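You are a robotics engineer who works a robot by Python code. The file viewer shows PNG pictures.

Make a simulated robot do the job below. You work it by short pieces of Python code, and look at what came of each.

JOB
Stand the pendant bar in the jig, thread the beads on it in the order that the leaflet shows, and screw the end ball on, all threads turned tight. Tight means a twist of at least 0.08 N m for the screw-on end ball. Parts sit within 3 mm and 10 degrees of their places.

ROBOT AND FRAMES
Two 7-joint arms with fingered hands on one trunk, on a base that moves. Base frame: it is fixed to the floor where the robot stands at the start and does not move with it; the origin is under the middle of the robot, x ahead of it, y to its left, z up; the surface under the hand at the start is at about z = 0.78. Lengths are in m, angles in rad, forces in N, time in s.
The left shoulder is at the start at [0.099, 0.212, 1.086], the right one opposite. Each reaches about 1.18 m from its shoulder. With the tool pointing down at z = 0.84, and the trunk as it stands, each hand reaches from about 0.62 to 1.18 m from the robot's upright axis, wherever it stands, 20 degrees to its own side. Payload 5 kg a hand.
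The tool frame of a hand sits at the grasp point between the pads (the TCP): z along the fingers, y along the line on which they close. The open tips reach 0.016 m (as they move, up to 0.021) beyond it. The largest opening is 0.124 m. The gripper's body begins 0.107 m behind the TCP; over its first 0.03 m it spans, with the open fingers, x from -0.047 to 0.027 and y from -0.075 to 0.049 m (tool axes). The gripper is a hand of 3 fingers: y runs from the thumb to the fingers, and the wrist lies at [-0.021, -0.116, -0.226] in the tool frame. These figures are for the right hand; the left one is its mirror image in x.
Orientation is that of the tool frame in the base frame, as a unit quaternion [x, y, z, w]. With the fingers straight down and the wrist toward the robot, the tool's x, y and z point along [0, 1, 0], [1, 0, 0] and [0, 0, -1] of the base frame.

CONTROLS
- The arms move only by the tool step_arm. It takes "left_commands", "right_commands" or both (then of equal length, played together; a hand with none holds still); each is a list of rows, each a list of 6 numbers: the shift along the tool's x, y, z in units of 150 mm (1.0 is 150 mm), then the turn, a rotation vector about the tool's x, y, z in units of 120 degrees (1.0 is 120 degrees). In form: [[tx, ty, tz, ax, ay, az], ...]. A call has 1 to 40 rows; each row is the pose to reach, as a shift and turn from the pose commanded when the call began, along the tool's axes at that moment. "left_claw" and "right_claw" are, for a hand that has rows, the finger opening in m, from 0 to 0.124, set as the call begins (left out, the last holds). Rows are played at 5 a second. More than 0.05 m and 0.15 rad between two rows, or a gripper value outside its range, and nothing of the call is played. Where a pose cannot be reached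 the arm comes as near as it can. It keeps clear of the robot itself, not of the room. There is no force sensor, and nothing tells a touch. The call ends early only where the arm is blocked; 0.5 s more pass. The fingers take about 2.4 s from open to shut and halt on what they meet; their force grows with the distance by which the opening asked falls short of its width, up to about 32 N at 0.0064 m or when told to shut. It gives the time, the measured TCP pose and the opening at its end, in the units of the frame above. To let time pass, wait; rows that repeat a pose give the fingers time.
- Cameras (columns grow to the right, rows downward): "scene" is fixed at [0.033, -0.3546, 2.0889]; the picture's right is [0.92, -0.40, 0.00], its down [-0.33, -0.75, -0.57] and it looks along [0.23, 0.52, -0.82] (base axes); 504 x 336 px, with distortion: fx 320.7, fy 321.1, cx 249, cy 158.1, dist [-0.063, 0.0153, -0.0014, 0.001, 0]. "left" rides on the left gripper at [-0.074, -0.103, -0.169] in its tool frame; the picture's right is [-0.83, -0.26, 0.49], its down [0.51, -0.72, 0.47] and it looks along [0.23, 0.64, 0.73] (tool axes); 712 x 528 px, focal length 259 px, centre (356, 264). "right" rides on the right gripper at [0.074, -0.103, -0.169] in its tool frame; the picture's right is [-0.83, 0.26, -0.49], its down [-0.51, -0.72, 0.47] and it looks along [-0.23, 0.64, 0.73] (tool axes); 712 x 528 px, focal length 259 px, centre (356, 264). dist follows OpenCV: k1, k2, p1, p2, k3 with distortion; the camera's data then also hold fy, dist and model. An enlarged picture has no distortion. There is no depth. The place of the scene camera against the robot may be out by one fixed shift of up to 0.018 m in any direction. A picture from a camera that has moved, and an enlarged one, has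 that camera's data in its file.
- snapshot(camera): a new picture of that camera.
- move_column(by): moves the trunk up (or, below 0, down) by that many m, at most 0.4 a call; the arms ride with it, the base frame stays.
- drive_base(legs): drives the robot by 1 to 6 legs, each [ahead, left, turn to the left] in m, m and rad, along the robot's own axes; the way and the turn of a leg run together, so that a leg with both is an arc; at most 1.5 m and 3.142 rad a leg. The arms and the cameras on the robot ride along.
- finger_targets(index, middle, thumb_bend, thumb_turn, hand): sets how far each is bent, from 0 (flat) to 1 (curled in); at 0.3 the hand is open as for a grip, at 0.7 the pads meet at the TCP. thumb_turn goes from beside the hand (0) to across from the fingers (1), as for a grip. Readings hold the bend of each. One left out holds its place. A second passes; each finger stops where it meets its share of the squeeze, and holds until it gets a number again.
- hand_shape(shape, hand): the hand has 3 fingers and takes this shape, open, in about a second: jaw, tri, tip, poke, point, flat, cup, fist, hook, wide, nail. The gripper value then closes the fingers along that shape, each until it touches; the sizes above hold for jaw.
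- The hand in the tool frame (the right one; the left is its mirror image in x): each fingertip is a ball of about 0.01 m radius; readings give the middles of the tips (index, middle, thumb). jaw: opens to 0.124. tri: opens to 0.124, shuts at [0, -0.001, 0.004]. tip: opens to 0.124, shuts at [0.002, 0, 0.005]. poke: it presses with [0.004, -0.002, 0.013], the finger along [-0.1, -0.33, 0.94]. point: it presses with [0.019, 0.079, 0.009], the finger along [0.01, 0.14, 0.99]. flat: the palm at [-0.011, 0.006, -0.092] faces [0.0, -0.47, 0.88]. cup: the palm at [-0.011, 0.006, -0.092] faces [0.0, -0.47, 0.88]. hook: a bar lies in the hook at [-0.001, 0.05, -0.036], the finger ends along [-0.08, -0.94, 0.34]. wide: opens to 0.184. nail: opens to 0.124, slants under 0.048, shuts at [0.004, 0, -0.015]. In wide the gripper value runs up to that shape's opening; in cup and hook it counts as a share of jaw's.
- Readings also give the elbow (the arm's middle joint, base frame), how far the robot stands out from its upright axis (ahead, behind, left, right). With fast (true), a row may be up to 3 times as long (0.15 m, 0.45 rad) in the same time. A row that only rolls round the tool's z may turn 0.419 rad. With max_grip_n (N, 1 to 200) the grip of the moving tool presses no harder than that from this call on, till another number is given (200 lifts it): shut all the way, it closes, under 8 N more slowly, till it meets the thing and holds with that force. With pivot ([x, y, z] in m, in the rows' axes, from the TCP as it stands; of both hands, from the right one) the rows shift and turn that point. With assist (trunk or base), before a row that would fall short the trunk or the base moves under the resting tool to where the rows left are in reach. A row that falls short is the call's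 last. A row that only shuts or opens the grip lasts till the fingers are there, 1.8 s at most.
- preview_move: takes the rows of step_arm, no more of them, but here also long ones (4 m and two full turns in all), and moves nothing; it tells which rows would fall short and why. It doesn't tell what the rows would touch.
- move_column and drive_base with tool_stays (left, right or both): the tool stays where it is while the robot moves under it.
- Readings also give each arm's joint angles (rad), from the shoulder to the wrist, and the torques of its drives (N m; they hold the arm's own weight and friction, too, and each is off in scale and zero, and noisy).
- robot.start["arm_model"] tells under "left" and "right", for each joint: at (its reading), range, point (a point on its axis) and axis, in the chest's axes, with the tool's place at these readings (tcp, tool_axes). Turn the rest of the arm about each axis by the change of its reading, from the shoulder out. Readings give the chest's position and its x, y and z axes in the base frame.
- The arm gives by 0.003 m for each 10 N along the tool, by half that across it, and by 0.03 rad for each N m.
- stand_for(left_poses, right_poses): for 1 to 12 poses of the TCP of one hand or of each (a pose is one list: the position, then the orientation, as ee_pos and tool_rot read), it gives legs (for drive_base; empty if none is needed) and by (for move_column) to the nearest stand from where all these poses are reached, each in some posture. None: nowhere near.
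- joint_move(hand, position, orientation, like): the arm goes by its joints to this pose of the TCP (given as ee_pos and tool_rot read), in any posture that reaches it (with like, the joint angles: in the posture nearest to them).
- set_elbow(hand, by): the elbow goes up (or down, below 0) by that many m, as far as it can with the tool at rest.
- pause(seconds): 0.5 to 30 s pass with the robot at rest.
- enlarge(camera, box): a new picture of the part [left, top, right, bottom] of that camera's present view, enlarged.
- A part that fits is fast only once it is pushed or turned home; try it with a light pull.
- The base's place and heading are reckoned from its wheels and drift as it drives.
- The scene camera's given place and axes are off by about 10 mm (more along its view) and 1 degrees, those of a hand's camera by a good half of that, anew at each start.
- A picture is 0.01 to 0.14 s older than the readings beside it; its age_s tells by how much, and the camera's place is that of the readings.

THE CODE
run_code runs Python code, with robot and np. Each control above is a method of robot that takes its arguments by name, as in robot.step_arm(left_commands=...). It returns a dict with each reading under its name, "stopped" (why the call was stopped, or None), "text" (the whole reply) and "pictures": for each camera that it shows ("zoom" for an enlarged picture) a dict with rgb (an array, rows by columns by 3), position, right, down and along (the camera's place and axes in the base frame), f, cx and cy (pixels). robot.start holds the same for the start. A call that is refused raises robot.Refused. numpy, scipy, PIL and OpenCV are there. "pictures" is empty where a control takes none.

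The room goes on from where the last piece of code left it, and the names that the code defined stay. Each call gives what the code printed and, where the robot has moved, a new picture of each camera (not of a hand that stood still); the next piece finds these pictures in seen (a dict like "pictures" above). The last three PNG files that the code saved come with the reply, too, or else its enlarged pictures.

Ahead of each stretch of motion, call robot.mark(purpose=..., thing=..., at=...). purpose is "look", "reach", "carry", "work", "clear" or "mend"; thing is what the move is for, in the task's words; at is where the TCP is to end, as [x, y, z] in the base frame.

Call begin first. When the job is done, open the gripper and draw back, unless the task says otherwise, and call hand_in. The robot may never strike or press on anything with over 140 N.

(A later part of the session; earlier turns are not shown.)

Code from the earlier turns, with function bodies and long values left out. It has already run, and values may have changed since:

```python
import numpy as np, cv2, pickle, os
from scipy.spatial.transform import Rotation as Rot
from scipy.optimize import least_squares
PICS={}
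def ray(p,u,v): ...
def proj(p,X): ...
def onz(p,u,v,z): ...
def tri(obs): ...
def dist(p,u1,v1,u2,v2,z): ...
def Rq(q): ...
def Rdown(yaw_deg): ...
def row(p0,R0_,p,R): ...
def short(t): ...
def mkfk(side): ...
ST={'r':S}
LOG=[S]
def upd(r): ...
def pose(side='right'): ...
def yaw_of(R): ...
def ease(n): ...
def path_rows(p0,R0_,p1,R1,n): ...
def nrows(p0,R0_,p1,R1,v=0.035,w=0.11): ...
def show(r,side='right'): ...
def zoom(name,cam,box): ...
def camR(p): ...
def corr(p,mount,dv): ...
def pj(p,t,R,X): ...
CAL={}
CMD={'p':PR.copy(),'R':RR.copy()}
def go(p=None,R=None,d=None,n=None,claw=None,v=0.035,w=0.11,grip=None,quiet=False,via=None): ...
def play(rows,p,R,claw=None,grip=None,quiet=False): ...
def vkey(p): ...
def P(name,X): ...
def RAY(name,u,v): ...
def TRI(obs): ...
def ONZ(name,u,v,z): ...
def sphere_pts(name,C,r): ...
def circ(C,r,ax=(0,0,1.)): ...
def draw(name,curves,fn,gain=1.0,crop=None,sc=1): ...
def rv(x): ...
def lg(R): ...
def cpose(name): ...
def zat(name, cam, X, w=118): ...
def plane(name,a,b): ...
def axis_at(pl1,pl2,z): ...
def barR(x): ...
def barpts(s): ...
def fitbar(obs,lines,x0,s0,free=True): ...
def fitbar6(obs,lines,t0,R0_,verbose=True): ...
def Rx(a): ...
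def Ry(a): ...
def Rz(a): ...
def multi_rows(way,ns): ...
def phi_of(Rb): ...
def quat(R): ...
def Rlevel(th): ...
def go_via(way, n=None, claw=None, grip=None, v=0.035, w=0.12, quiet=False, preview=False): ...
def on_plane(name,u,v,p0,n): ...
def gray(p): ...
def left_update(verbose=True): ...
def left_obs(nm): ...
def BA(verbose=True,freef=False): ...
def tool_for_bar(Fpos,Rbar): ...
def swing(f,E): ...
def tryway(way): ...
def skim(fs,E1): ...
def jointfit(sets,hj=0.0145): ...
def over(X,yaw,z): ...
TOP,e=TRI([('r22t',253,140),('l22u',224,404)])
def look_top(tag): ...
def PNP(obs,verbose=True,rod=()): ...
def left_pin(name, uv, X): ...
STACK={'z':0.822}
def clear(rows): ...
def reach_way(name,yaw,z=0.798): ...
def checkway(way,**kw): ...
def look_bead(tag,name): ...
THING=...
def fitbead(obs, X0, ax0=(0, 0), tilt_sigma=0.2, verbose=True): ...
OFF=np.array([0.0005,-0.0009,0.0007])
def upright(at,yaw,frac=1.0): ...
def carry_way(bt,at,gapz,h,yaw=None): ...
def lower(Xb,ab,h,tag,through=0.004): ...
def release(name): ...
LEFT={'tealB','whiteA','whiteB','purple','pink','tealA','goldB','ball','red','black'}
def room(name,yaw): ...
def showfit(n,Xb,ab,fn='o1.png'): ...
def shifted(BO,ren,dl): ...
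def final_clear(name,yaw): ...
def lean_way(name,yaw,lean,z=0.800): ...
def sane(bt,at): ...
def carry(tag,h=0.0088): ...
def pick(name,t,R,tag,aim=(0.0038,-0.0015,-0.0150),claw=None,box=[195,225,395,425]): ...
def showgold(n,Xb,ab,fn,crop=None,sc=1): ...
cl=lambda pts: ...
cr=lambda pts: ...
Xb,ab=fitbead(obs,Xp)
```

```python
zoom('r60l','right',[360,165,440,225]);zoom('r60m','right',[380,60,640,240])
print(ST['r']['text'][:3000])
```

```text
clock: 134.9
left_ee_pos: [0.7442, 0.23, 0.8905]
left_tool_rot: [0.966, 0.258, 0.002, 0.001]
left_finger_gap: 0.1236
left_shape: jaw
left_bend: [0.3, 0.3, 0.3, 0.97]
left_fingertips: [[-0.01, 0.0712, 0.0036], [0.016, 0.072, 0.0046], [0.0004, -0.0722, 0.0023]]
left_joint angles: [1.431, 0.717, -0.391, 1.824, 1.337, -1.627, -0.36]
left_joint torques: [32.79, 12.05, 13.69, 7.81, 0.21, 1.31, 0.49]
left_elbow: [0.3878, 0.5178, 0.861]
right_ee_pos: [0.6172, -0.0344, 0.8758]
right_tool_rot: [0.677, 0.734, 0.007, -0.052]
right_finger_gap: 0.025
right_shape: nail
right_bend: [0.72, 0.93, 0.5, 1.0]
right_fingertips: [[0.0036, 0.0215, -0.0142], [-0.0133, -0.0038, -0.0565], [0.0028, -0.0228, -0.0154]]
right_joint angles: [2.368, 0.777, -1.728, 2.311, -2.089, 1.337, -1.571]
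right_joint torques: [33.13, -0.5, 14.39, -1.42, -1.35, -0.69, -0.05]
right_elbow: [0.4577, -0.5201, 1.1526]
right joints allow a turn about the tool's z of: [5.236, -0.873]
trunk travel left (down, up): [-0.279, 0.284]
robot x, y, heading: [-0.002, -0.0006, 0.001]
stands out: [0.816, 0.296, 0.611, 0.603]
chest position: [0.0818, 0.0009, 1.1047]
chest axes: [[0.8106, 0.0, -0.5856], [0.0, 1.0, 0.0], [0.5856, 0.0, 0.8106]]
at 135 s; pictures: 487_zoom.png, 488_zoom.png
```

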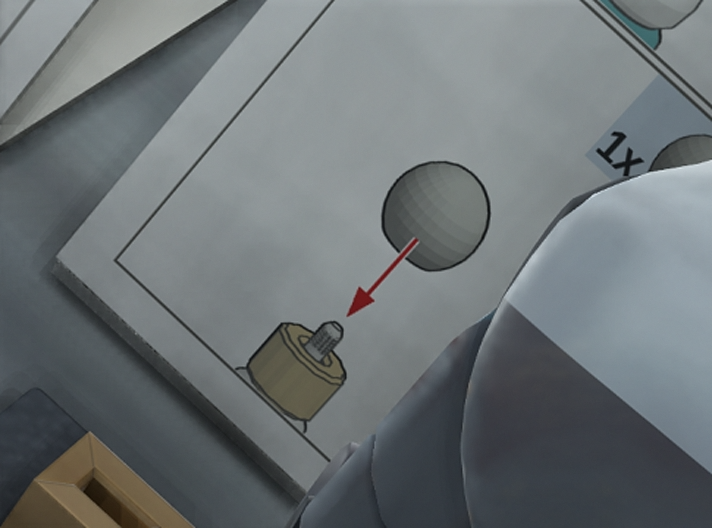

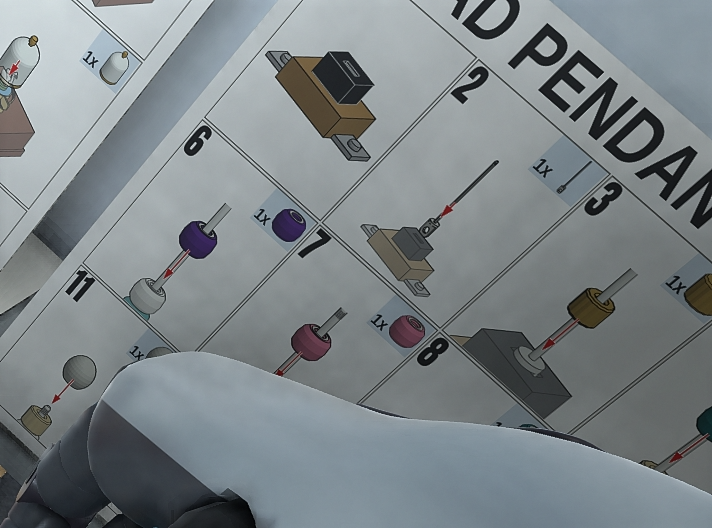

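```python
last=None
for i,r in enumerate(LOG):
    if 'cmd' in r:
        p_,R_=r['cmd']
        print(i,round(r['clock'],1),np.round(p_,4),'at',np.round(R_.T@[0,0,1.],3),'yaw',round(np.degrees(np.arctan2(R_[1,1],R_[0,1])),1),'gap',r['right_finger_gap'],r['right_fingertips'][0],r['right_fingertips'][2]) if i>=34 else None
```

```text
34 55.8 [ 0.6156 -0.0363  0.8703] at [ 0.  0. -1.] yaw 5.0 gap 0.0244 [0.0051, 0.0222, -0.0143] [0.0035, -0.0234, -0.0173]
35 57.9 [ 0.7166 -0.0767  0.798 ] at [ 0.  0. -1.] yaw -18.0 gap 0.0245 [0.0051, 0.0222, -0.0143] [0.0035, -0.0234, -0.0173]
36 58.9 [ 0.7163 -0.0769  0.7803] at [ 0.  0. -1.] yaw -18.0 gap 0.0248 [0.0051, 0.0222, -0.0143] [0.0035, -0.0234, -0.0173]
37 60.4 [ 0.7163 -0.0769  0.7803] at [ 0.  0. -1.] yaw -18.0 gap 0.0086 [0.0054, 0.0121, -0.0149] [0.003, -0.0162, -0.0178]
38 61.5 [ 0.7163 -0.0769  0.7983] at [ 0.  0. -1.] yaw -18.0 gap 0.007 [0.0054, 0.0121, -0.0149] [0.003, -0.0162, -0.0178]
39 64.1 [ 0.6141 -0.0376  0.8885] at [-0.085 -0.148 -0.985] yaw 4.6 gap 0.0069 [0.0054, 0.0121, -0.0149] [0.003, -0.0162, -0.0178]
40 65.5 [ 0.6144 -0.0373  0.8719] at [-0.085 -0.148 -0.985] yaw 4.6 gap 0.0069 [0.0054, 0.0121, -0.0149] [0.003, -0.0162, -0.0178]
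41 67.0 [ 0.6144 -0.0373  0.8719] at [-0.085 -0.148 -0.985] yaw 4.6 gap 0.0248 [0.005, 0.0223, -0.0135] [0.0034, -0.0229, -0.0171]
42 69.7 [ 0.7645 -0.0205  0.8   ] at [ 0.  0. -1.] yaw 55.0 gap 0.0246 [0.005, 0.0223, -0.0135] [0.0034, -0.0229, -0.0171]
43 70.6 [ 0.7667 -0.0215  0.7817] at [ 0.  0. -1.] yaw 55.0 gap 0.0246 [0.005, 0.0223, -0.0135] [0.0034, -0.0229, -0.0171]
44 72.3 [ 0.7667 -0.0215  0.7817] at [ 0.  0. -1.] yaw 55.0 gap 0.0052 [0.0065, 0.0113, -0.0149] [0.0027, -0.0165, -0.0168]
45 73.4 [ 0.7667 -0.0215  0.7997] at [ 0.  0. -1.] yaw 55.0 gap 0.0045 [0.0065, 0.0113, -0.0149] [0.0027, -0.0165, -0.0168]
46 76.0 [ 0.617  -0.038   0.8867] at [-0.102 -0.11  -0.989] yaw 4.7 gap 0.0048 [0.0054, 0.0104, -0.0141] [0.0027, -0.0165, -0.0168]
47 76.4 [ 0.6154 -0.0368  0.887 ] at [-0.102 -0.11  -0.989] yaw 4.7 gap 0.0048 [0.0054, 0.0104, -0.0141] [0.0027, -0.0165, -0.0168]
48 77.7 [ 0.6155 -0.0369  0.8728] at [-0.102 -0.11  -0.989] yaw 4.7 gap 0.0048 [0.0054, 0.0104, -0.0141] [0.0027, -0.0165, -0.0168]
49 79.2 [ 0.6155 -0.0369  0.8728] at [-0.102 -0.11  -0.989] yaw 4.7 gap 0.0243 [0.0052, 0.0217, -0.0142] [0.003, -0.0229, -0.0168]
50 81.9 [ 0.7998 -0.0731  0.8003] at [-0.07   0.    -0.998] yaw 47.0 gap 0.0246 [0.0052, 0.0217, -0.0142] [0.003, -0.0229, -0.0168]
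51 82.9 [ 0.8005 -0.074   0.7812] at [-0.07   0.    -0.998] yaw 47.0 gap 0.0248 [0.0052, 0.0217, -0.0142] [0.003, -0.0229, -0.0168]
52 84.6 [ 0.8005 -0.074   0.7812] at [-0.07   0.    -0.998] yaw 47.0 gap 0.0057 [0.0059, 0.0111, -0.0143] [0.0031, -0.0148, -0.0155]
53 85.6 [ 0.8005 -0.074   0.7992] at [-0.07   0.    -0.998] yaw 47.0 gap 0.0043 [0.0059, 0.0111, -0.0143] [0.0031, -0.0148, -0.0155]
54 88.2 [ 0.6155 -0.0381  0.8893] at [-0.162 -0.1   -0.982] yaw 4.5 gap 0.0042 [0.0059, 0.0111, -0.0143] [0.0031, -0.0148, -0.0155]
55 89.6 [ 0.6151 -0.0381  0.8741] at [-0.162 -0.1   -0.982] yaw 4.5 gap 0.0042 [0.0059, 0.0111, -0.0143] [0.0031, -0.0148, -0.0155]
56 91.0 [ 0.6151 -0.0381  0.8741] at [-0.162 -0.1   -0.982] yaw 4.5 gap 0.0243 [0.0044, 0.0218, -0.0135] [0.0027, -0.0228, -0.016]
57 93.5 [ 0.7748 -0.13    0.799 ] at [ 0.  0. -1.] yaw 40.0 gap 0.0244 [0.0044, 0.0218, -0.0135] [0.0027, -0.0228, -0.016]
58 94.4 [ 0.7766 -0.1299  0.7821] at [ 0.  0. -1.] yaw 40.0 gap 0.0244 [0.0044, 0.0218, -0.0135] [0.0027, -0.0228, -0.016]
59 96.1 [ 0.7766 -0.1299  0.7821] at [ 0.  0. -1.] yaw 40.0 gap 0.0062 [0.0063, 0.0114, -0.0145] [0.0038, -0.0157, -0.0174]
60 97.2 [ 0.7766 -0.1299  0.8001] at [ 0.  0. -1.] yaw 40.0 gap 0.0053 [0.0063, 0.0114, -0.0145] [0.0038, -0.0157, -0.0174]
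61 99.7 [ 0.6162 -0.0374  0.8887] at [-0.092 -0.067 -0.993] yaw 4.8 gap 0.0054 [0.0067, 0.0099, -0.0156] [0.0038, -0.0157, -0.0174]
62 101.0 [ 0.6164 -0.038   0.8732] at [-0.092 -0.067 -0.993] yaw 4.8 gap 0.0054 [0.0067, 0.0099, -0.0156] [0.0038, -0.0157, -0.0174]
63 102.4 [ 0.6164 -0.038   0.8732] at [-0.092 -0.067 -0.993] yaw 4.8 gap 0.025 [0.005, 0.0213, -0.0146] [0.0029, -0.0226, -0.0163]
64 104.7 [ 0.7707 -0.0643  0.799 ] at [ 0.  0. -1.] yaw 5.0 gap 0.0252 [0.005, 0.0213, -0.0146] [0.0025, -0.0235, -0.0162]
65 105.7 [ 0.7703 -0.0649  0.7791] at [ 0.  0. -1.] yaw 5.0 gap 0.0254 [0.005, 0.0213, -0.0146] [0.0025, -0.0235, -0.0162]
66 107.0 [ 0.7703 -0.0649  0.7791] at [ 0.  0. -1.] yaw 5.0 gap 0.0084 [0.0055, 0.0119, -0.0144] [0.0027, -0.016, -0.0169]
67 108.1 [ 0.7703 -0.0649  0.7971] at [ 0.  0. -1.] yaw 5.0 gap 0.0052 [0.0064, 0.0121, -0.0143] [0.0028, -0.0151, -0.0174]
68 110.7 [ 0.6146 -0.0389  0.8908] at [-0.206 -0.159 -0.965] yaw 4.0 gap 0.0045 [0.0064, 0.0121, -0.0143] [0.0027, -0.0153, -0.0161]
69 111.9 [ 0.6147 -0.0398  0.875 ] at [-0.206 -0.159 -0.965] yaw 4.0 gap 0.0045 [0.0064, 0.0121, -0.0143] [0.0027, -0.0153, -0.0161]
70 113.3 [ 0.6147 -0.0398  0.875 ] at [-0.206 -0.159 -0.965] yaw 4.0 gap 0.023 [0.0046, 0.022, -0.0141] [0.0033, -0.0225, -0.0162]
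71 115.5 [ 0.7315 -0.0115  0.798 ] at [ 0.  0. -1.] yaw -18.0 gap 0.023 [0.0046, 0.022, -0.0141] [0.0033, -0.0225, -0.0162]
72 116.6 [ 0.7296 -0.0101  0.78  ] at [ 0.  0. -1.] yaw -18.0 gap 0.0188 [0.0048, 0.02, -0.0137] [0.0025, -0.0211, -0.0159]
73 117.9 [ 0.7296 -0.0101  0.78  ] at [ 0.  0. -1.] yaw -18.0 gap 0.0058 [0.0056, 0.0118, -0.0144] [0.0027, -0.0148, -0.0157]
74 119.0 [ 0.7296 -0.0101  0.798 ] at [ 0.  0. -1.] yaw -18.0 gap 0.0059 [0.0056, 0.0118, -0.0144] [0.0027, -0.0148, -0.0157]
75 121.6 [ 0.6141 -0.0354  0.8892] at [-0.2   -0.131 -0.971] yaw 4.2 gap 0.0058 [0.0056, 0.0118, -0.0144] [0.0027, -0.0148, -0.0157]
76 123.0 [ 0.6141 -0.035   0.8741] at [-0.2   -0.131 -0.971] yaw 4.2 gap 0.0059 [0.0056, 0.0118, -0.0144] [0.0027, -0.0148, -0.0157]
77 124.2 [ 0.6141 -0.035   0.8741] at [-0.2   -0.131 -0.971] yaw 4.2 gap 0.0203 [0.0049, 0.0211, -0.014] [0.003, -0.0206, -0.0158]
78 126.3 [ 0.6987 -0.1296  0.799 ] at [ 0.  0. -1.] yaw -9.0 gap 0.0205 [0.0049, 0.0211, -0.014] [0.003, -0.0206, -0.0158]
79 127.3 [ 0.7001 -0.1292  0.7801] at [ 0.  0. -1.] yaw -9.0 gap 0.021 [0.0052, 0.02, -0.0145] [0.003, -0.0206, -0.0158]
80 128.8 [ 0.7001 -0.1292  0.7801] at [ 0.  0. -1.] yaw -9.0 gap 0.0072 [0.0058, 0.0114, -0.015] [0.0033, -0.0152, -0.0171]
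81 129.8 [ 0.7001 -0.1292  0.7981] at [ 0.  0. -1.] yaw -9.0 gap 0.0066 [0.0058, 0.0114, -0.015] [0.0032, -0.0147, -0.0171]
82 132.3 [ 0.6135 -0.0336  0.8884] at [ 0.09  -0.063 -0.994] yaw 5.2 gap 0.0051 [0.007, 0.0109, -0.0151] [0.0028, -0.0145, -0.0159]
83 133.5 [ 0.6147 -0.0335  0.8752] at [ 0.09  -0.063 -0.994] yaw 5.2 gap 0.0051 [0.007, 0.0109, -0.0151] [0.0028, -0.0145, -0.0159]
84 134.9 [ 0.6147 -0.0335  0.8752] at [ 0.09  -0.063 -0.994] yaw 5.2 gap 0.025 [0.0036, 0.0215, -0.0142] [0.0028, -0.0228, -0.0154]
at 135 s; pictures: none, as the robot has not moved
```

```python
STACK['z']=0.884
way=reach_way('ball',15,0.800)
robot.mark(purpose='reach',thing='end ball',at=[float(way[-1][0][0]),float(way[-1][0][1]),0.781])
if checkway(way):
    go_via(way)
    left_update();zoom('r61k','right',[195,225,395,425]);zoom('r61t','right',[315,290,385,342]);zat('l61t','left',CAL['X']['ball']+[0,0,0.008],w=60)
```

```text
8 every row is in reach 
 bar mm [ 8. 18. 21. 45. 55. 53. 52. 51.] 
 leaflet mm 105.0
t 136.9 stopped None right pos [0.6741, -0.1, 0.8007] yaw 14.95 z-axis [-0.0028 -0.0004 -1.    ] gap 0.0248
  tips [[0.0036, 0.0215, -0.0142], [-0.0133, -0.0038, -0.0565], [0.0028, -0.0228, -0.0154]] bend [0.72, 0.93, 0.5, 1.0] q [2.274, 0.894, -1.817, 2.213, -2.26, 1.124, -1.888]
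  cmd [ 0.6726 -0.0999  0.8   ] meas-cmd [ 0.0015 -0.0001  0.0007]
left 17 pts, shift px [ 0.0026 -0.6376] [-0.0002  0.0006  0.001   0.0012 -0.0007  0.    ] med res 0.20
at 137 s; pictures: scene, right, 492_zoom.png, 493_zoom.png, 494_zoom.png
```

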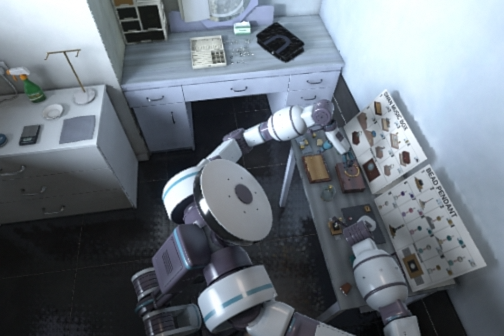

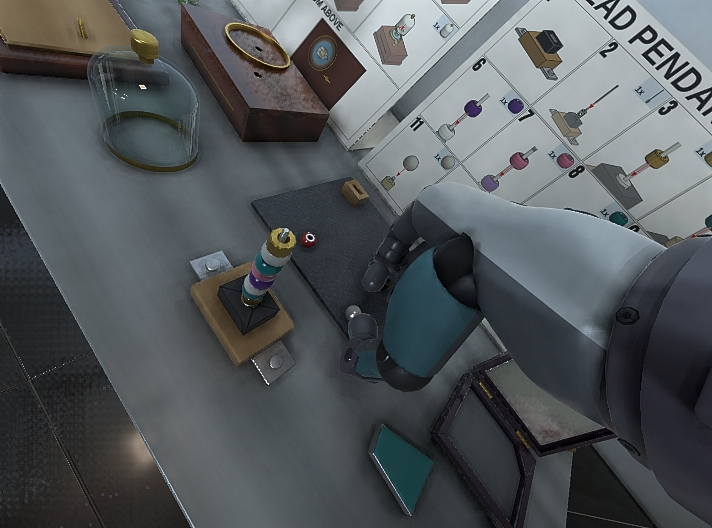

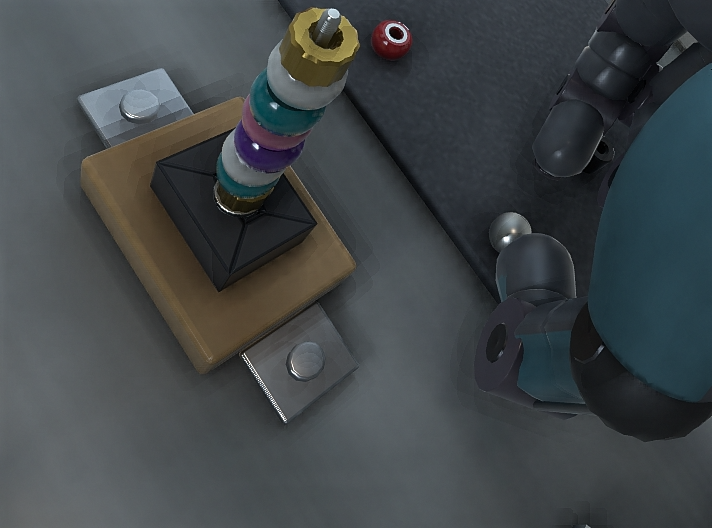

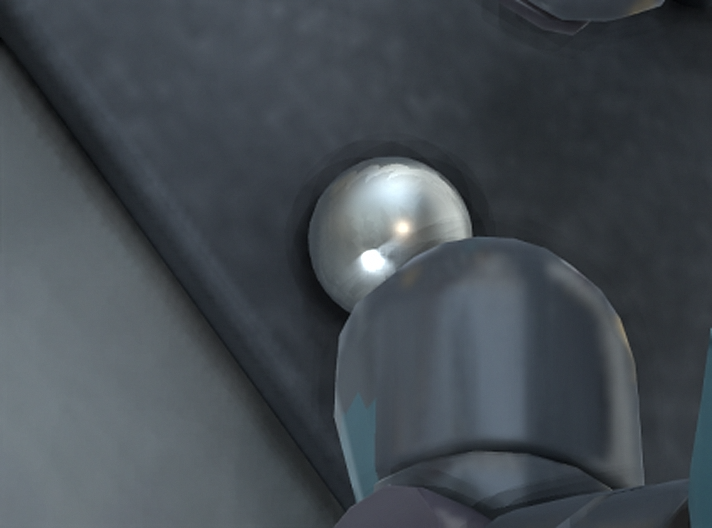

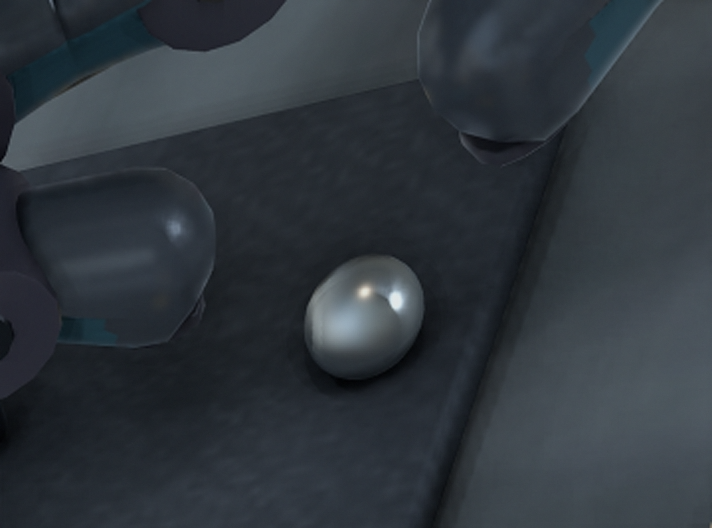

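```python
t,R=PNP({'r61k':{'j1':(158,161),'j3':(316,224),'j4':(227,275),'red':(396,33),'top':(333,13)}})
def fitsphere(obs,X0,r=None):
    def res(x):
        out=[]
        for n,pts in obs:
            for q in pts:
                o,d=RAY(n,*q);c=x[:3]-o;out.append((np.linalg.norm(np.cross(c,d))-(x[3] if r is None else r))/np.linalg.norm(c)*1555)
        return np.r_[out,(x[3]-0.007)/0.01]
    s=least_squares(res,np.r_[X0,0.007],x_scale=1e-3,loss='soft_l1');print('res',np.round(s.fun[:-1],1))
    return s.x[:3],(s.x[3] if r is None else r)
Xs,rs=fitsphere([('r61t',[(309,238),(333,180),(390,156),(447,180),(471,230),(328,291),(348,309)]),('l61t',[(305,325),(326,277),(381,254),(413,268),(425,303),(404,355),(354,380),(320,364)])],CAL['X']['ball'])
print(Xs,rs,R.T@(Xs-t))
draw('r61t',[(sphere_pts('r61t',Xs,rs),(0,255,0))],'o1.png',gain=1.5,crop=[270,120,510,340],sc=3);draw('l61t',[(sphere_pts('l61t',Xs,rs),(0,255,0))],'o2.png',gain=1.8,crop=[270,220,460,410],sc=3)
draw('r61k',[(CAL['X'][k],(0,255,0)) for k in ['j1','j2','j3','j4','red','ball','top','black']],'a.png',gain=1.6,crop=[120,0,460,320],sc=2)
```

```text
pnp ('right', 85) [-0.0004  0.0009  0.0005 -0.0003 -0.0024  0.0011] res [-1.9  0.8  0.  -1.   2.1 -0.   1.2 -0.8 -0.7  0.4] tool-cmd [ 0.0008 -0.0003 -0.0001]
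res [ 0.1  0.  -0.2 -0.5 -0.3 -0.2 -0.1  0.7  0.6  0.3  0.6 -0.1 -0.3  0.6  0.1]
[ 0.6711 -0.0969  0.7925] 0.006882679824975498 [ 0.0037 -0.0013  0.0074]
at 137 s; pictures: o1.png, o2.png, a.png
```

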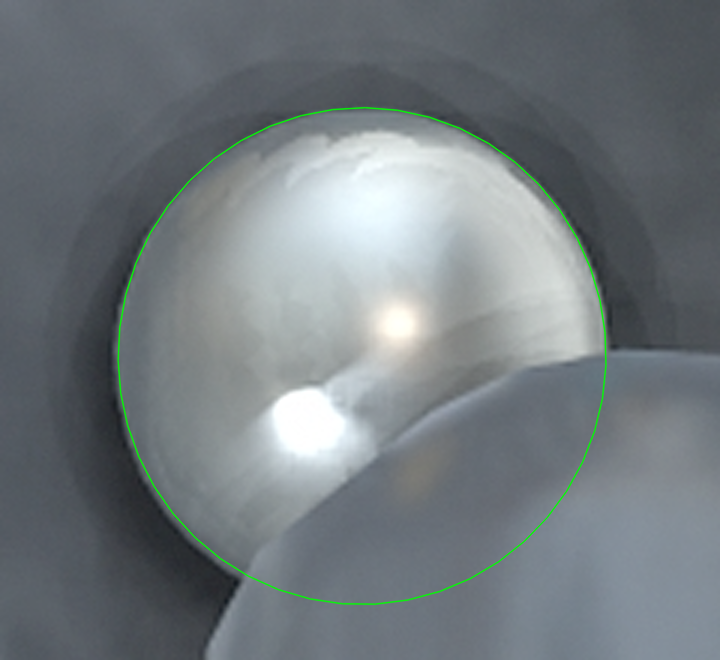

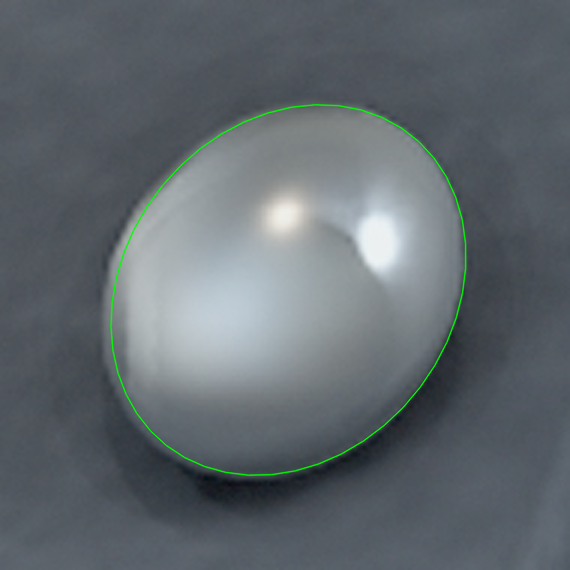

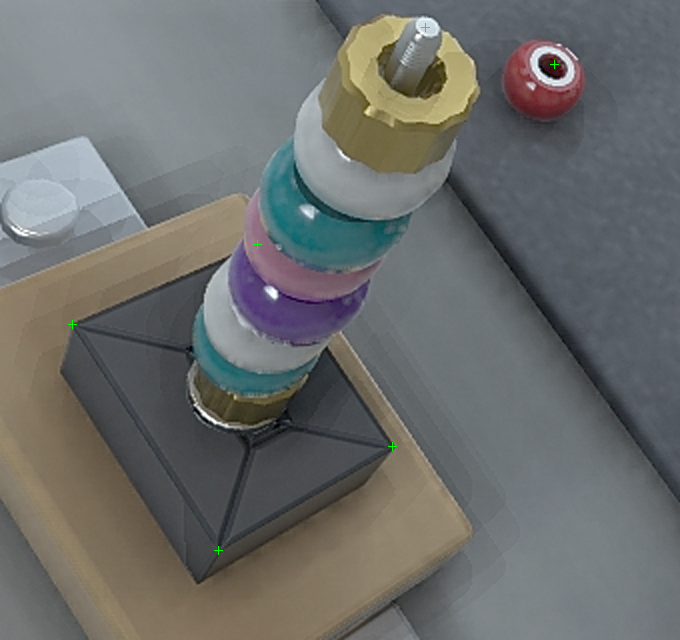

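```python
CAL['X']['ball']=Xs
pick('ball',t,R,'62',aim=(0.0039,-0.0015,-0.0105))
```

```text
bead in tool [ 0.0037 -0.0013  0.0074]
move [ 0.0002 -0.0002 -0.0179]
t 137.9 stopped None right pos [0.6734, -0.1016, 0.7843] yaw 14.95 z-axis [-0.0028 -0.0004 -1.    ] gap 0.0248
  tips [[0.0036, 0.0215, -0.0142], [-0.0133, -0.0038, -0.0565], [0.0028, -0.0228, -0.0154]] bend [0.72, 0.93, 0.5, 1.0] q [2.246, 0.892, -1.824, 2.208, -2.299, 1.114, -1.876]
  cmd [ 0.6728 -0.1001  0.7821] meas-cmd [ 0.0006 -0.0015  0.0022]
t 139.4 stopped None right pos [0.6733, -0.1016, 0.7847] yaw 14.95 z-axis [-0.0028 -0.0004 -1.    ] gap 0.0051
  tips [[0.0062, 0.0114, -0.0137], [-0.0128, -0.004, -0.0623], [0.0027, -0.0151, -0.0155]] bend [0.74, 0.96, 0.5, 1.0] q [2.246, 0.894, -1.824, 2.208, -2.297, 1.114, -1.876]
  cmd [ 0.6728 -0.1001  0.7821] meas-cmd [ 0.0005 -0.0015  0.0026]
t 140.4 stopped None right pos [0.6719, -0.1011, 0.7998] yaw 14.95 z-axis [-0.0028 -0.0004 -1.    ] gap 0.0047
  tips [[0.0062, 0.0114, -0.0137], [-0.0131, -0.0039, -0.0683], [0.0027, -0.0151, -0.0155]] bend [0.74, 0.99, 0.5, 1.0] q [2.272, 0.894, -1.82, 2.211, -2.265, 1.121, -1.887]
  cmd [ 0.6728 -0.1001  0.8001] meas-cmd [-0.0009 -0.001  -0.0003]
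left 17 pts, shift px [ 0.0865 -0.6181] [-0.0001  0.0004  0.001   0.0015 -0.0002  0.0005] med res 0.17
at 140 s; pictures: scene, right, 500_zoom.png, 501_zoom.png, 502_zoom.png
```

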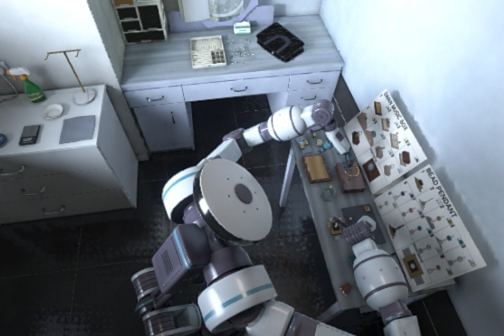

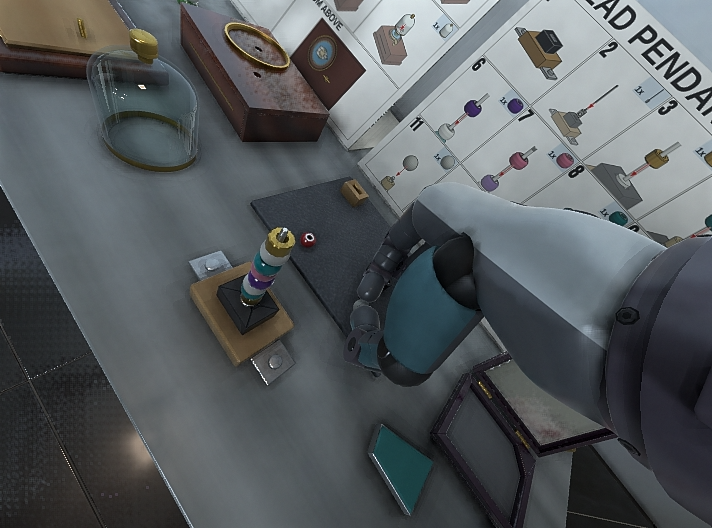

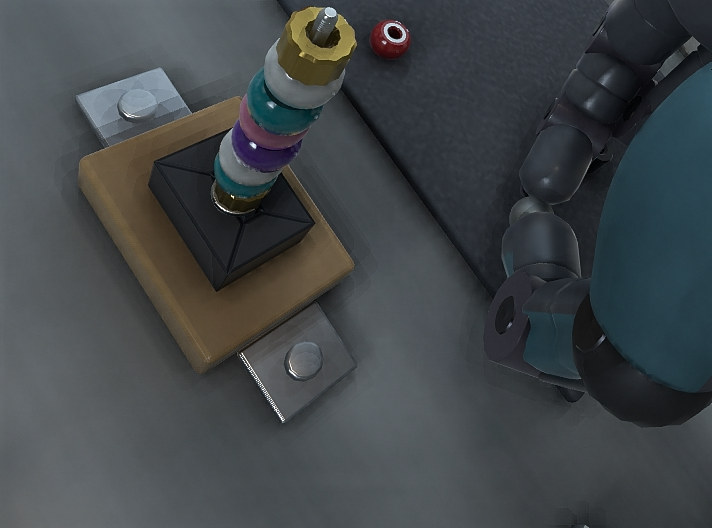

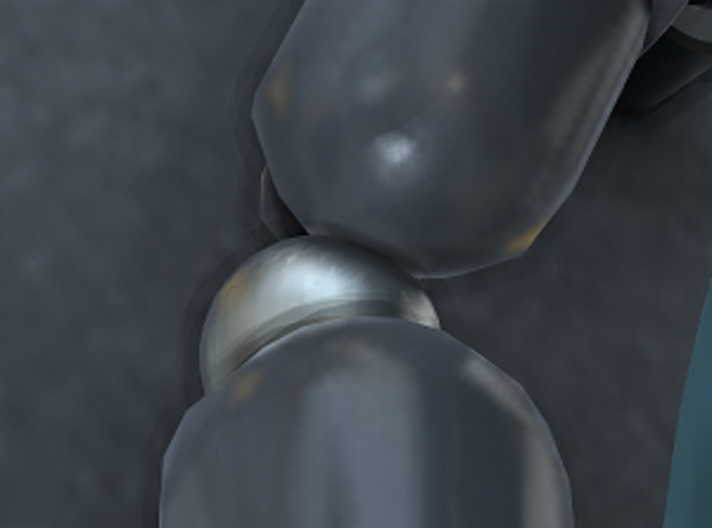

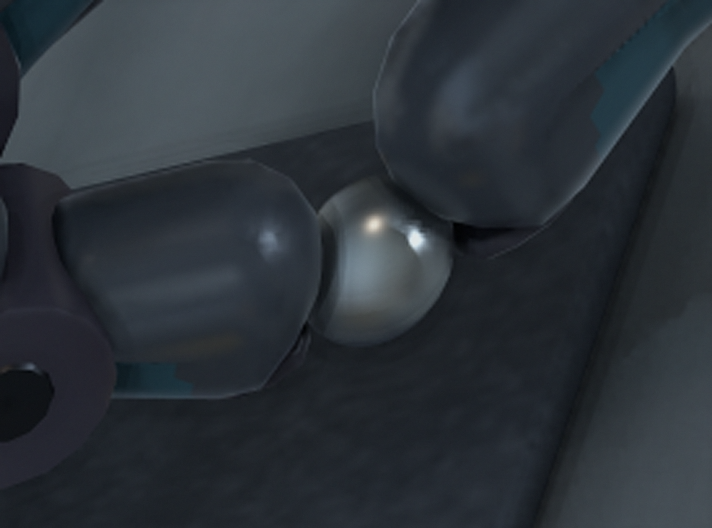

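```python
t,R=PNP({'r62k':{'j1':(154,162),'j3':(314,223),'j4':(227,274),'red':(394,32),'top':(330,12)}})
Xs2,rs2=fitsphere([('r62t',[(199,362),(208,315),(240,267),(305,235),(425,295),(440,325),(203,390)]),('l62t',[(319,212),(345,187),(380,176),(453,250),(440,295),(405,332),(360,347),(325,337)])],t+R@[0.004,-0.002,-0.0086],r=0.0069)
cb=R.T@(Xs2-t);print(Xs2,cb)
draw('l62t',[(sphere_pts('l62t',Xs2,0.0069),(0,255,0))],'o2.png',gain=2.0,crop=[280,160,480,370],sc=4);draw('l62t',[],'o1.png',gain=2.0,crop=[280,160,480,370],sc=4)
```

```text
pnp ('right', 88) [-0.0004  0.001   0.0005 -0.0001 -0.0022 -0.0004] res [-0.2 -0.5  0.2 -0.5  0.1  0.6  1.5 -0.4 -0.7  0.4] tool-cmd [ 0.0007 -0.0006 -0.0001]
res [ 0.7 -0.1 -0.3  0.1 -0.3  0.6  0.8  0.2  0.7  0.2 -0.6 -0.3 -0.1  0.3  0.2]
[ 0.6699 -0.0971  0.808 ] [ 0.0043 -0.0025 -0.0081]
at 140 s; pictures: o2.png, o1.png
```

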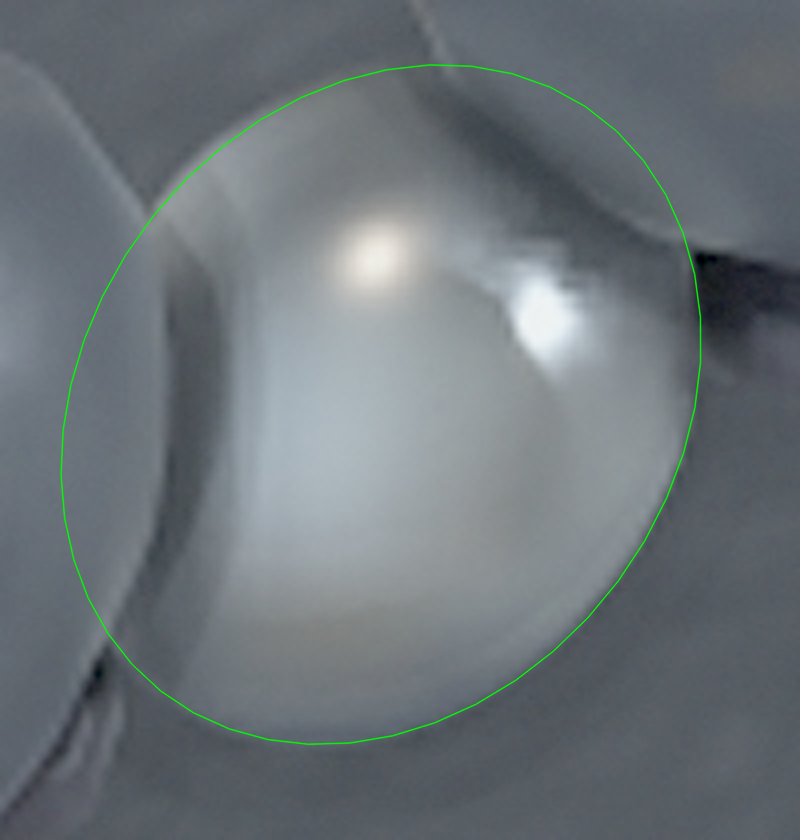

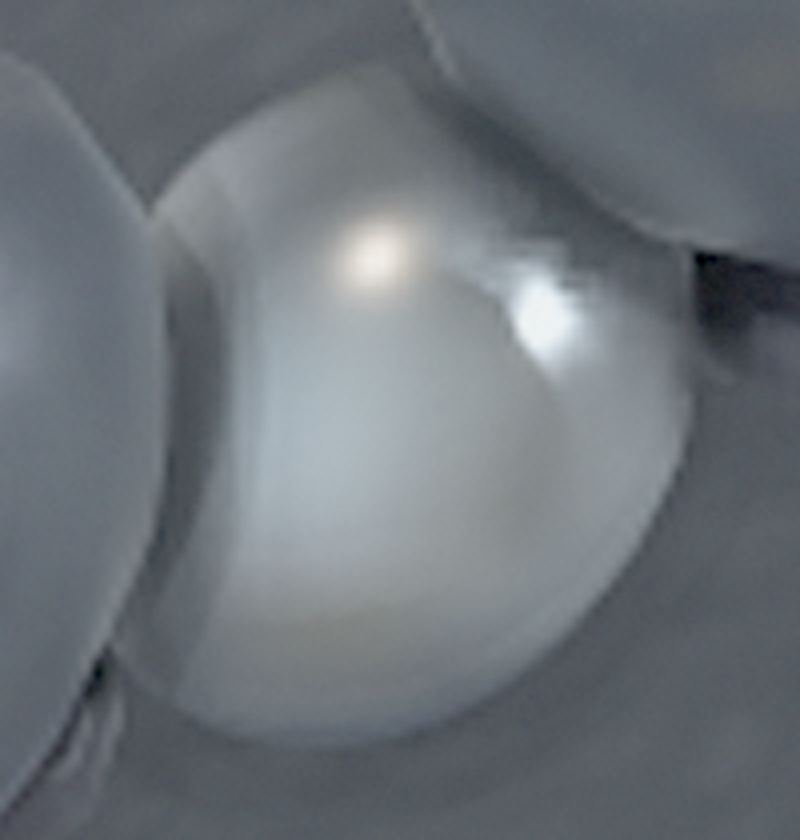

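```python
Rl=Rot.from_euler('x',35,degrees=True).as_matrix()@Rdown(8)
Xl=np.array([0.634,-0.056,0.925]);pl=Xl-Rl@cb
p0,R0_=CMD['p'],CMD['R'];dr=lg(Rl@R0_.T)
w1=p0+(pl-p0)*0.12;w1[2]=0.865
way=[(w1,rv(dr*0.42)@R0_),(pl,Rl)]
robot.mark(purpose='look',thing="end ball's threaded hole, on the way to the bar",at=[float(x) for x in pl])
if checkway(way,v=0.03):
    go_via(way,v=0.03)
    left_update();zoom('r63k','right',[255,225,395,385]);zoom('r63t','right',[339,283,389,320]);zat('l63t','left',Xl,w=44)
```

```text
7 every row is in reach 
 bar mm [53. 55. 54. 51. 46. 42. 39.] 
 leaflet mm 107.0
t 142.3 stopped None right pos [0.636, -0.0545, 0.9143] yaw 6.40 z-axis [ 0.0014  0.5732 -0.8194] gap 0.0047
  tips [[0.0062, 0.0114, -0.0137], [-0.0131, -0.0039, -0.0683], [0.0027, -0.0151, -0.0155]] bend [0.74, 0.99, 0.5, 1.0] q [2.213, 1.1, -1.618, 2.342, -2.185, 0.784, -1.566]
  cmd [ 0.6371 -0.0546  0.9161] meas-cmd [-0.0011  0.0001 -0.0018]
left 19 pts, shift px [-1.3424 -0.0089] [-0.0005  0.0006  0.0009  0.0008 -0.0002  0.0004] med res 0.18
at 142 s; pictures: scene, right, 507_zoom.png, 508_zoom.png, 509_zoom.png
```

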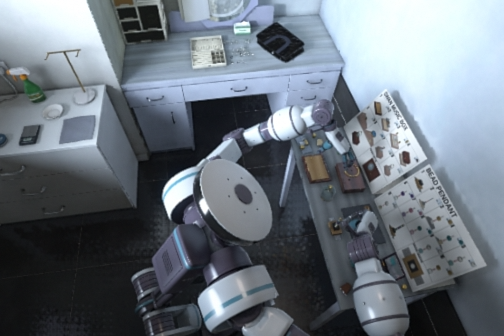

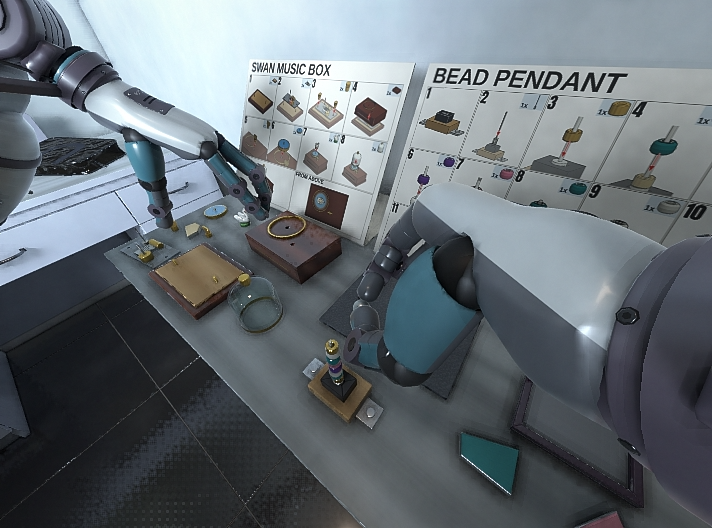

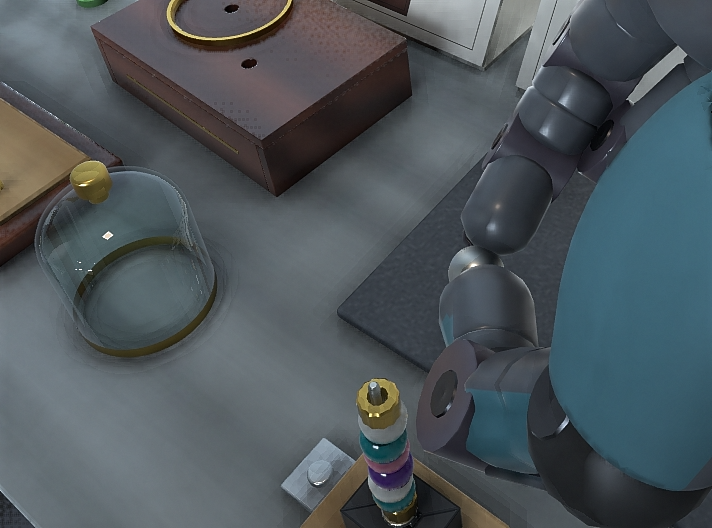

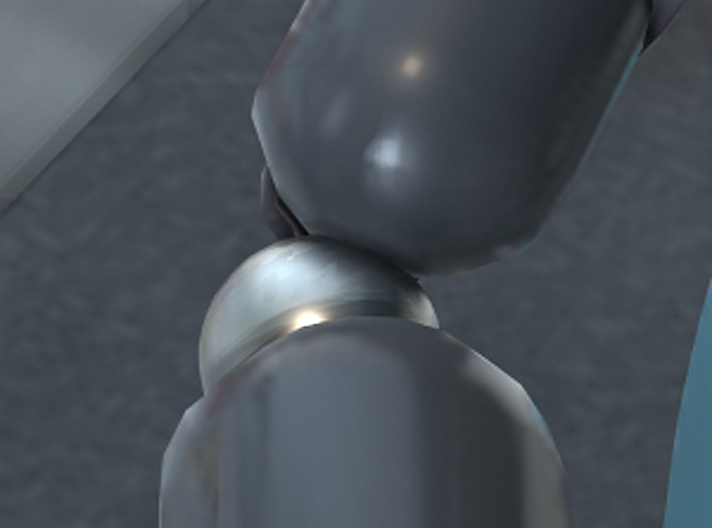

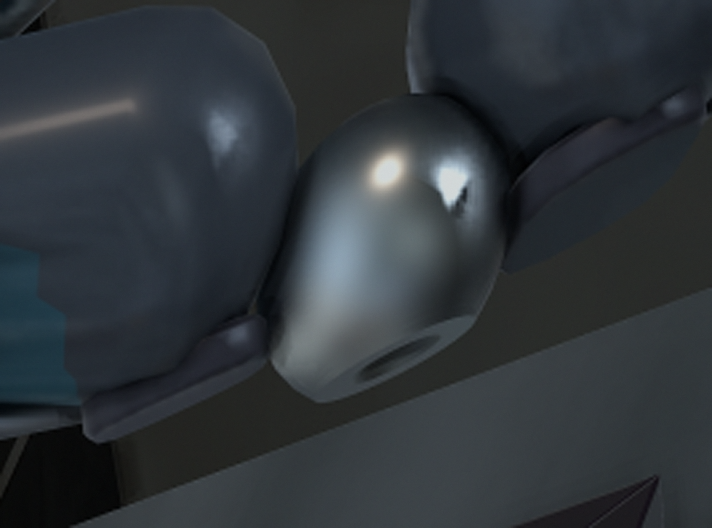

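```python
draw('l63t',[],'o1.png',gain=2.0,crop=[250,220,530,420],sc=4)
zoom('r63j','right',[295,330,395,430])
draw('r63j',[(CAL['X'][k],(0,255,0)) for k in ['j1','j2','j3','j4','top']],'a.png',gain=1.8)
```

```text
at 142 s; pictures: o1.png, a.png
```

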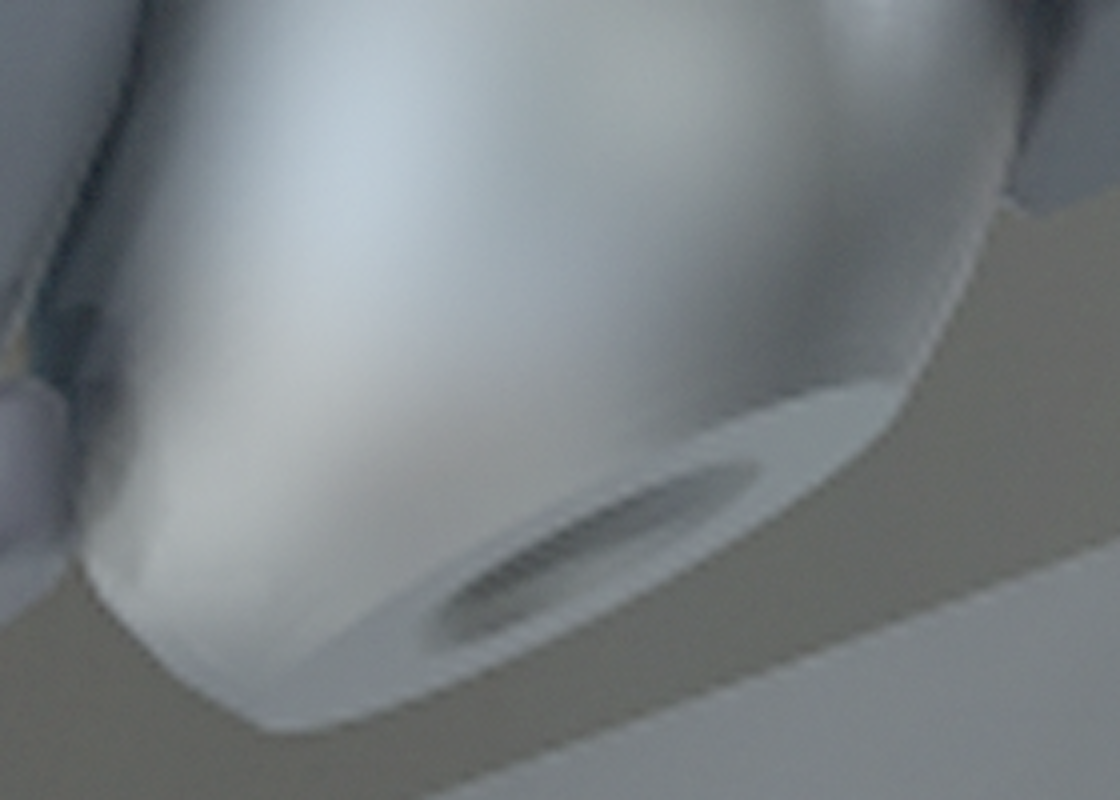

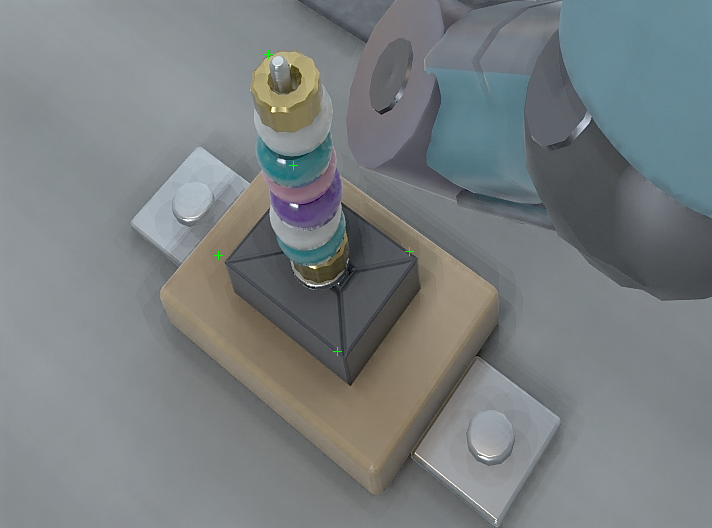

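```python
t,R=PNP({'r63j':{'j1':(226,263),'j3':(416,259),'j4':(345,357),'top':(277,62)}})
def fitball(obs,X0,a0,fix=None,sig=0.3):
    # obs: (picture, kind, pts): kind 's' sphere outline, 'f' flat rim, 'h' hole rim, 'c' hole centre
    th=np.linspace(0,2*np.pi,360);e1=np.cross(a0,[0,1.,0]);e1/=np.linalg.norm(e1);e2=np.cross(a0,e1)
    def ax(x): a=a0+x[3]*e1+x[4]*e2;return a/np.linalg.norm(a)
    def res(x):
        a=ax(x);r_,dp,rh=x[5:8] if fix is None else fix;rf=np.sqrt(r_**2-dp**2);f1=np.cross(a,e2);f1/=np.linalg.norm(f1);f2=np.cross(a,f1)
        out=[x[3:5]/sig,(x[5:8]-[0.0069,0.0053,0.0023])/[0.0001,0.0005,0.001]]
        for n,k,pts in obs:
            w=1555/max(PICS[n]['f'],1555);pts=np.array(pts,float);M=x[:3]-a*dp
            if k=='c': out.append((P(n,M)-pts[0])*w);continue
            if k=='s':
                for q in pts:
                    o,d=RAY(n,*q);c=x[:3]-o;out.append([(np.linalg.norm(np.cross(c,d))-r_)/np.linalg.norm(c)*1555])
                continue
            c=P(n,M+(rf if k=='f' else rh)*(np.outer(np.cos(th),f1)+np.outer(np.sin(th),f2)));cc=P(n,M)
            for q in pts:
                d=np.linalg.norm(c-q,axis=1);i=d[:-1].argmin();tn=c[i+1]-c[i-1 if i else -2];nn=np.array([tn[1],-tn[0]]);nn/=np.linalg.norm(nn)
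                if nn@(c[i]-cc)<0: nn=-nn
                out.append([nn@(q-c[i])*w])
        return np.concatenate(out)
    s=least_squares(res,np.r_[X0,0,0,0.0069,0.0053,0.0023],x_scale=[1e-3]*3+[0.1]*2+[1e-3]*3,loss='soft_l1');print('res',np.round(s.fun[5:],1))
    return s.x[:3],ax(s.x),s.x[5:8]
c4=lambda pts:[(250+u/4,220+v/4) for u,v in pts]
obs=[('r63t','s',[(199,362),(208,315),(240,267),(305,236),(425,295),(439,325),(203,390)]),
('l63t','s',[(298,166),(330,131),(370,104),(420,93),(502,262),(488,297)]+c4([(80,555),(165,665),(240,718)])),
('l63t','f',c4([(262,720),(300,733),(420,700),(600,618),(800,500),(885,430),(900,392),(850,381),(750,408),(650,452),(500,533),(350,632)])),
('l63t','h',c4([(420,632),(445,652),(600,585),(750,495),(766,468),(720,460),(600,510),(470,580)])),('l63t','c',c4([(593,552)]))]
Xc,ac,BG=fitball(obs,t+R@cb,R@np.array([-0.1,-0.1,-0.99]))
print(Xc,ac,BG);cb2=R.T@(Xc-t);at=R.T@ac;print('in tool',cb2,at,np.degrees(np.arccos(-at[2])))
def showball(n,X,a,fn,crop=None,sc=1,gain=2.0):
    M=X-a*BG[1];draw(n,[(sphere_pts(n,X,BG[0]),(0,255,0)),(circ(M,np.sqrt(BG[0]**2-BG[1]**2),a),(255,255,0)),(circ(M,BG[2],a),(255,0,0)),(np.array([TOP-[0,0,0.01],TOP]),(255,0,255))],fn,gain=gain,crop=crop,sc=sc)
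showball('l63t',Xc,ac,'o1.png',crop=[230,70,550,420],sc=2.5)
```

```text
pnp ('right', 89) [ 0.      0.0014  0.0013  0.001  -0.0009  0.0001] res [-0.2 -0.8  0.6 -0.7 -0.2  1.1 -0.2  0.1] tool-cmd [-0.0014 -0.     -0.    ]
code134:7: RuntimeWarning: invalid value encountered in sqrt
  a=ax(x);r_,dp,rh=x[5:8] if fix is None else fix;rf=np.sqrt(r_**2-dp**2);f1=np.cross(a,e2);f1/=np.linalg.norm(f1);f2=np.cross(a,f1)
res [ 0.  -0.3 -0.1  0.2 -0.4 -0.2 -0.1  0.7  0.6  0.5  0.1 -0.1 -0.1  0.   0.   0.2  0.9  0.1 -0.   0.   0.3  0.3 -0.3 -0.1  0.2  0.1 -0.1 -0.2 -0.4 -0.1 -0.3
  0.5  0.1 -0.  -0.2  0.3 -0.8  0.4]
[ 0.6326 -0.056   0.9247] [ 0.0224 -0.5536  0.8325] [0.007  0.0054 0.0025]
in tool [ 0.0041 -0.0025 -0.0078] [ 0.022   0.0263 -0.9994] 1.965778118510631
at 142 s; pictures: o1.png
```

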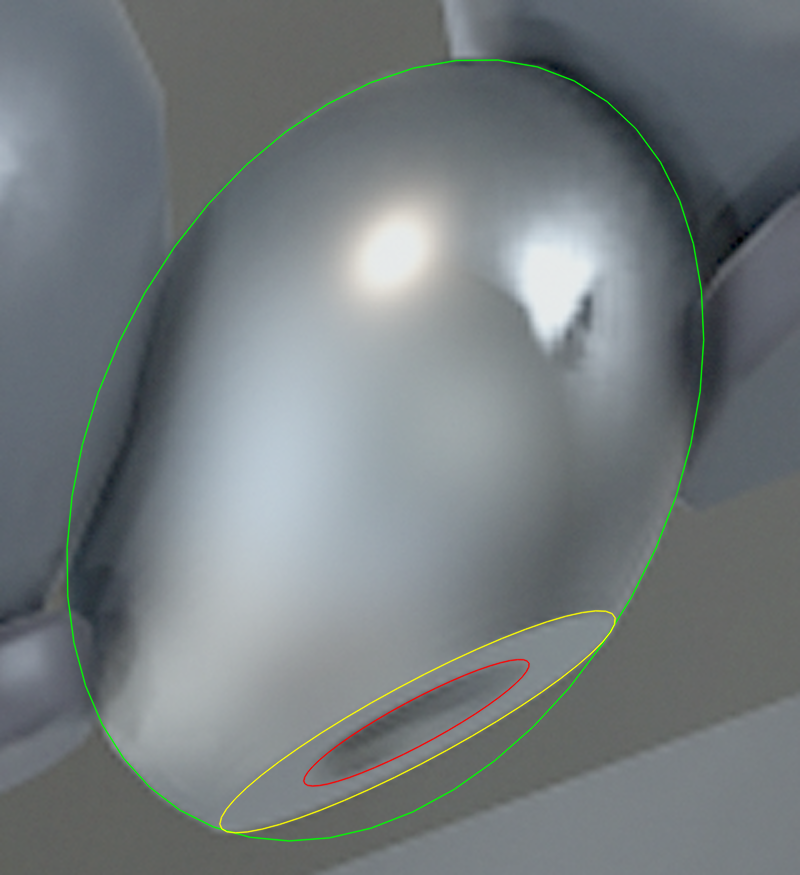

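```python
cb=(cb+cb2)/2
R1=upright(at,20);p1=TOP+[0,0,0.0054+0.003]-R1@cb-OFF
robot.mark(purpose='carry',thing='end ball',at=[float(p1[0]),float(p1[1]),float(p1[2]-0.006)])
p0,R0_=CMD['p'],CMD['R'];dr=lg(R1@R0_.T)
way=[(p1+[0.001,-0.001,0.009],rv(dr*0.9)@R0_),(p1,R1,1.6)]
if checkway(way,v=0.03):
    go_via(way,v=0.03);look_top('64')
```

```text
8 every row is in reach 
 bar mm [35. 32. 28. 25. 22. 19. 16. 13.] 
 leaflet mm 191.0
t 144.2 stopped None right pos [0.6177, -0.0352, 0.8891] yaw 20.19 z-axis [ 0.0211  0.0267 -0.9994] gap 0.0047
  tips [[0.0062, 0.0114, -0.0137], [-0.0131, -0.0039, -0.0683], [0.0027, -0.0151, -0.0155]] bend [0.74, 0.99, 0.5, 1.0] q [2.419, 0.817, -1.745, 2.335, -2.119, 1.208, -1.829]
  cmd [ 0.6169 -0.0341  0.8891] meas-cmd [ 0.0008 -0.0011 -0.    ]
left 17 pts, shift px [-0.0318 -1.1632] [-0.0004  0.0004  0.0006  0.0011  0.0001  0.0016] med res 0.14
at 144 s; pictures: scene, right, 515_zoom.png, 516_zoom.png, 517_zoom.png
```

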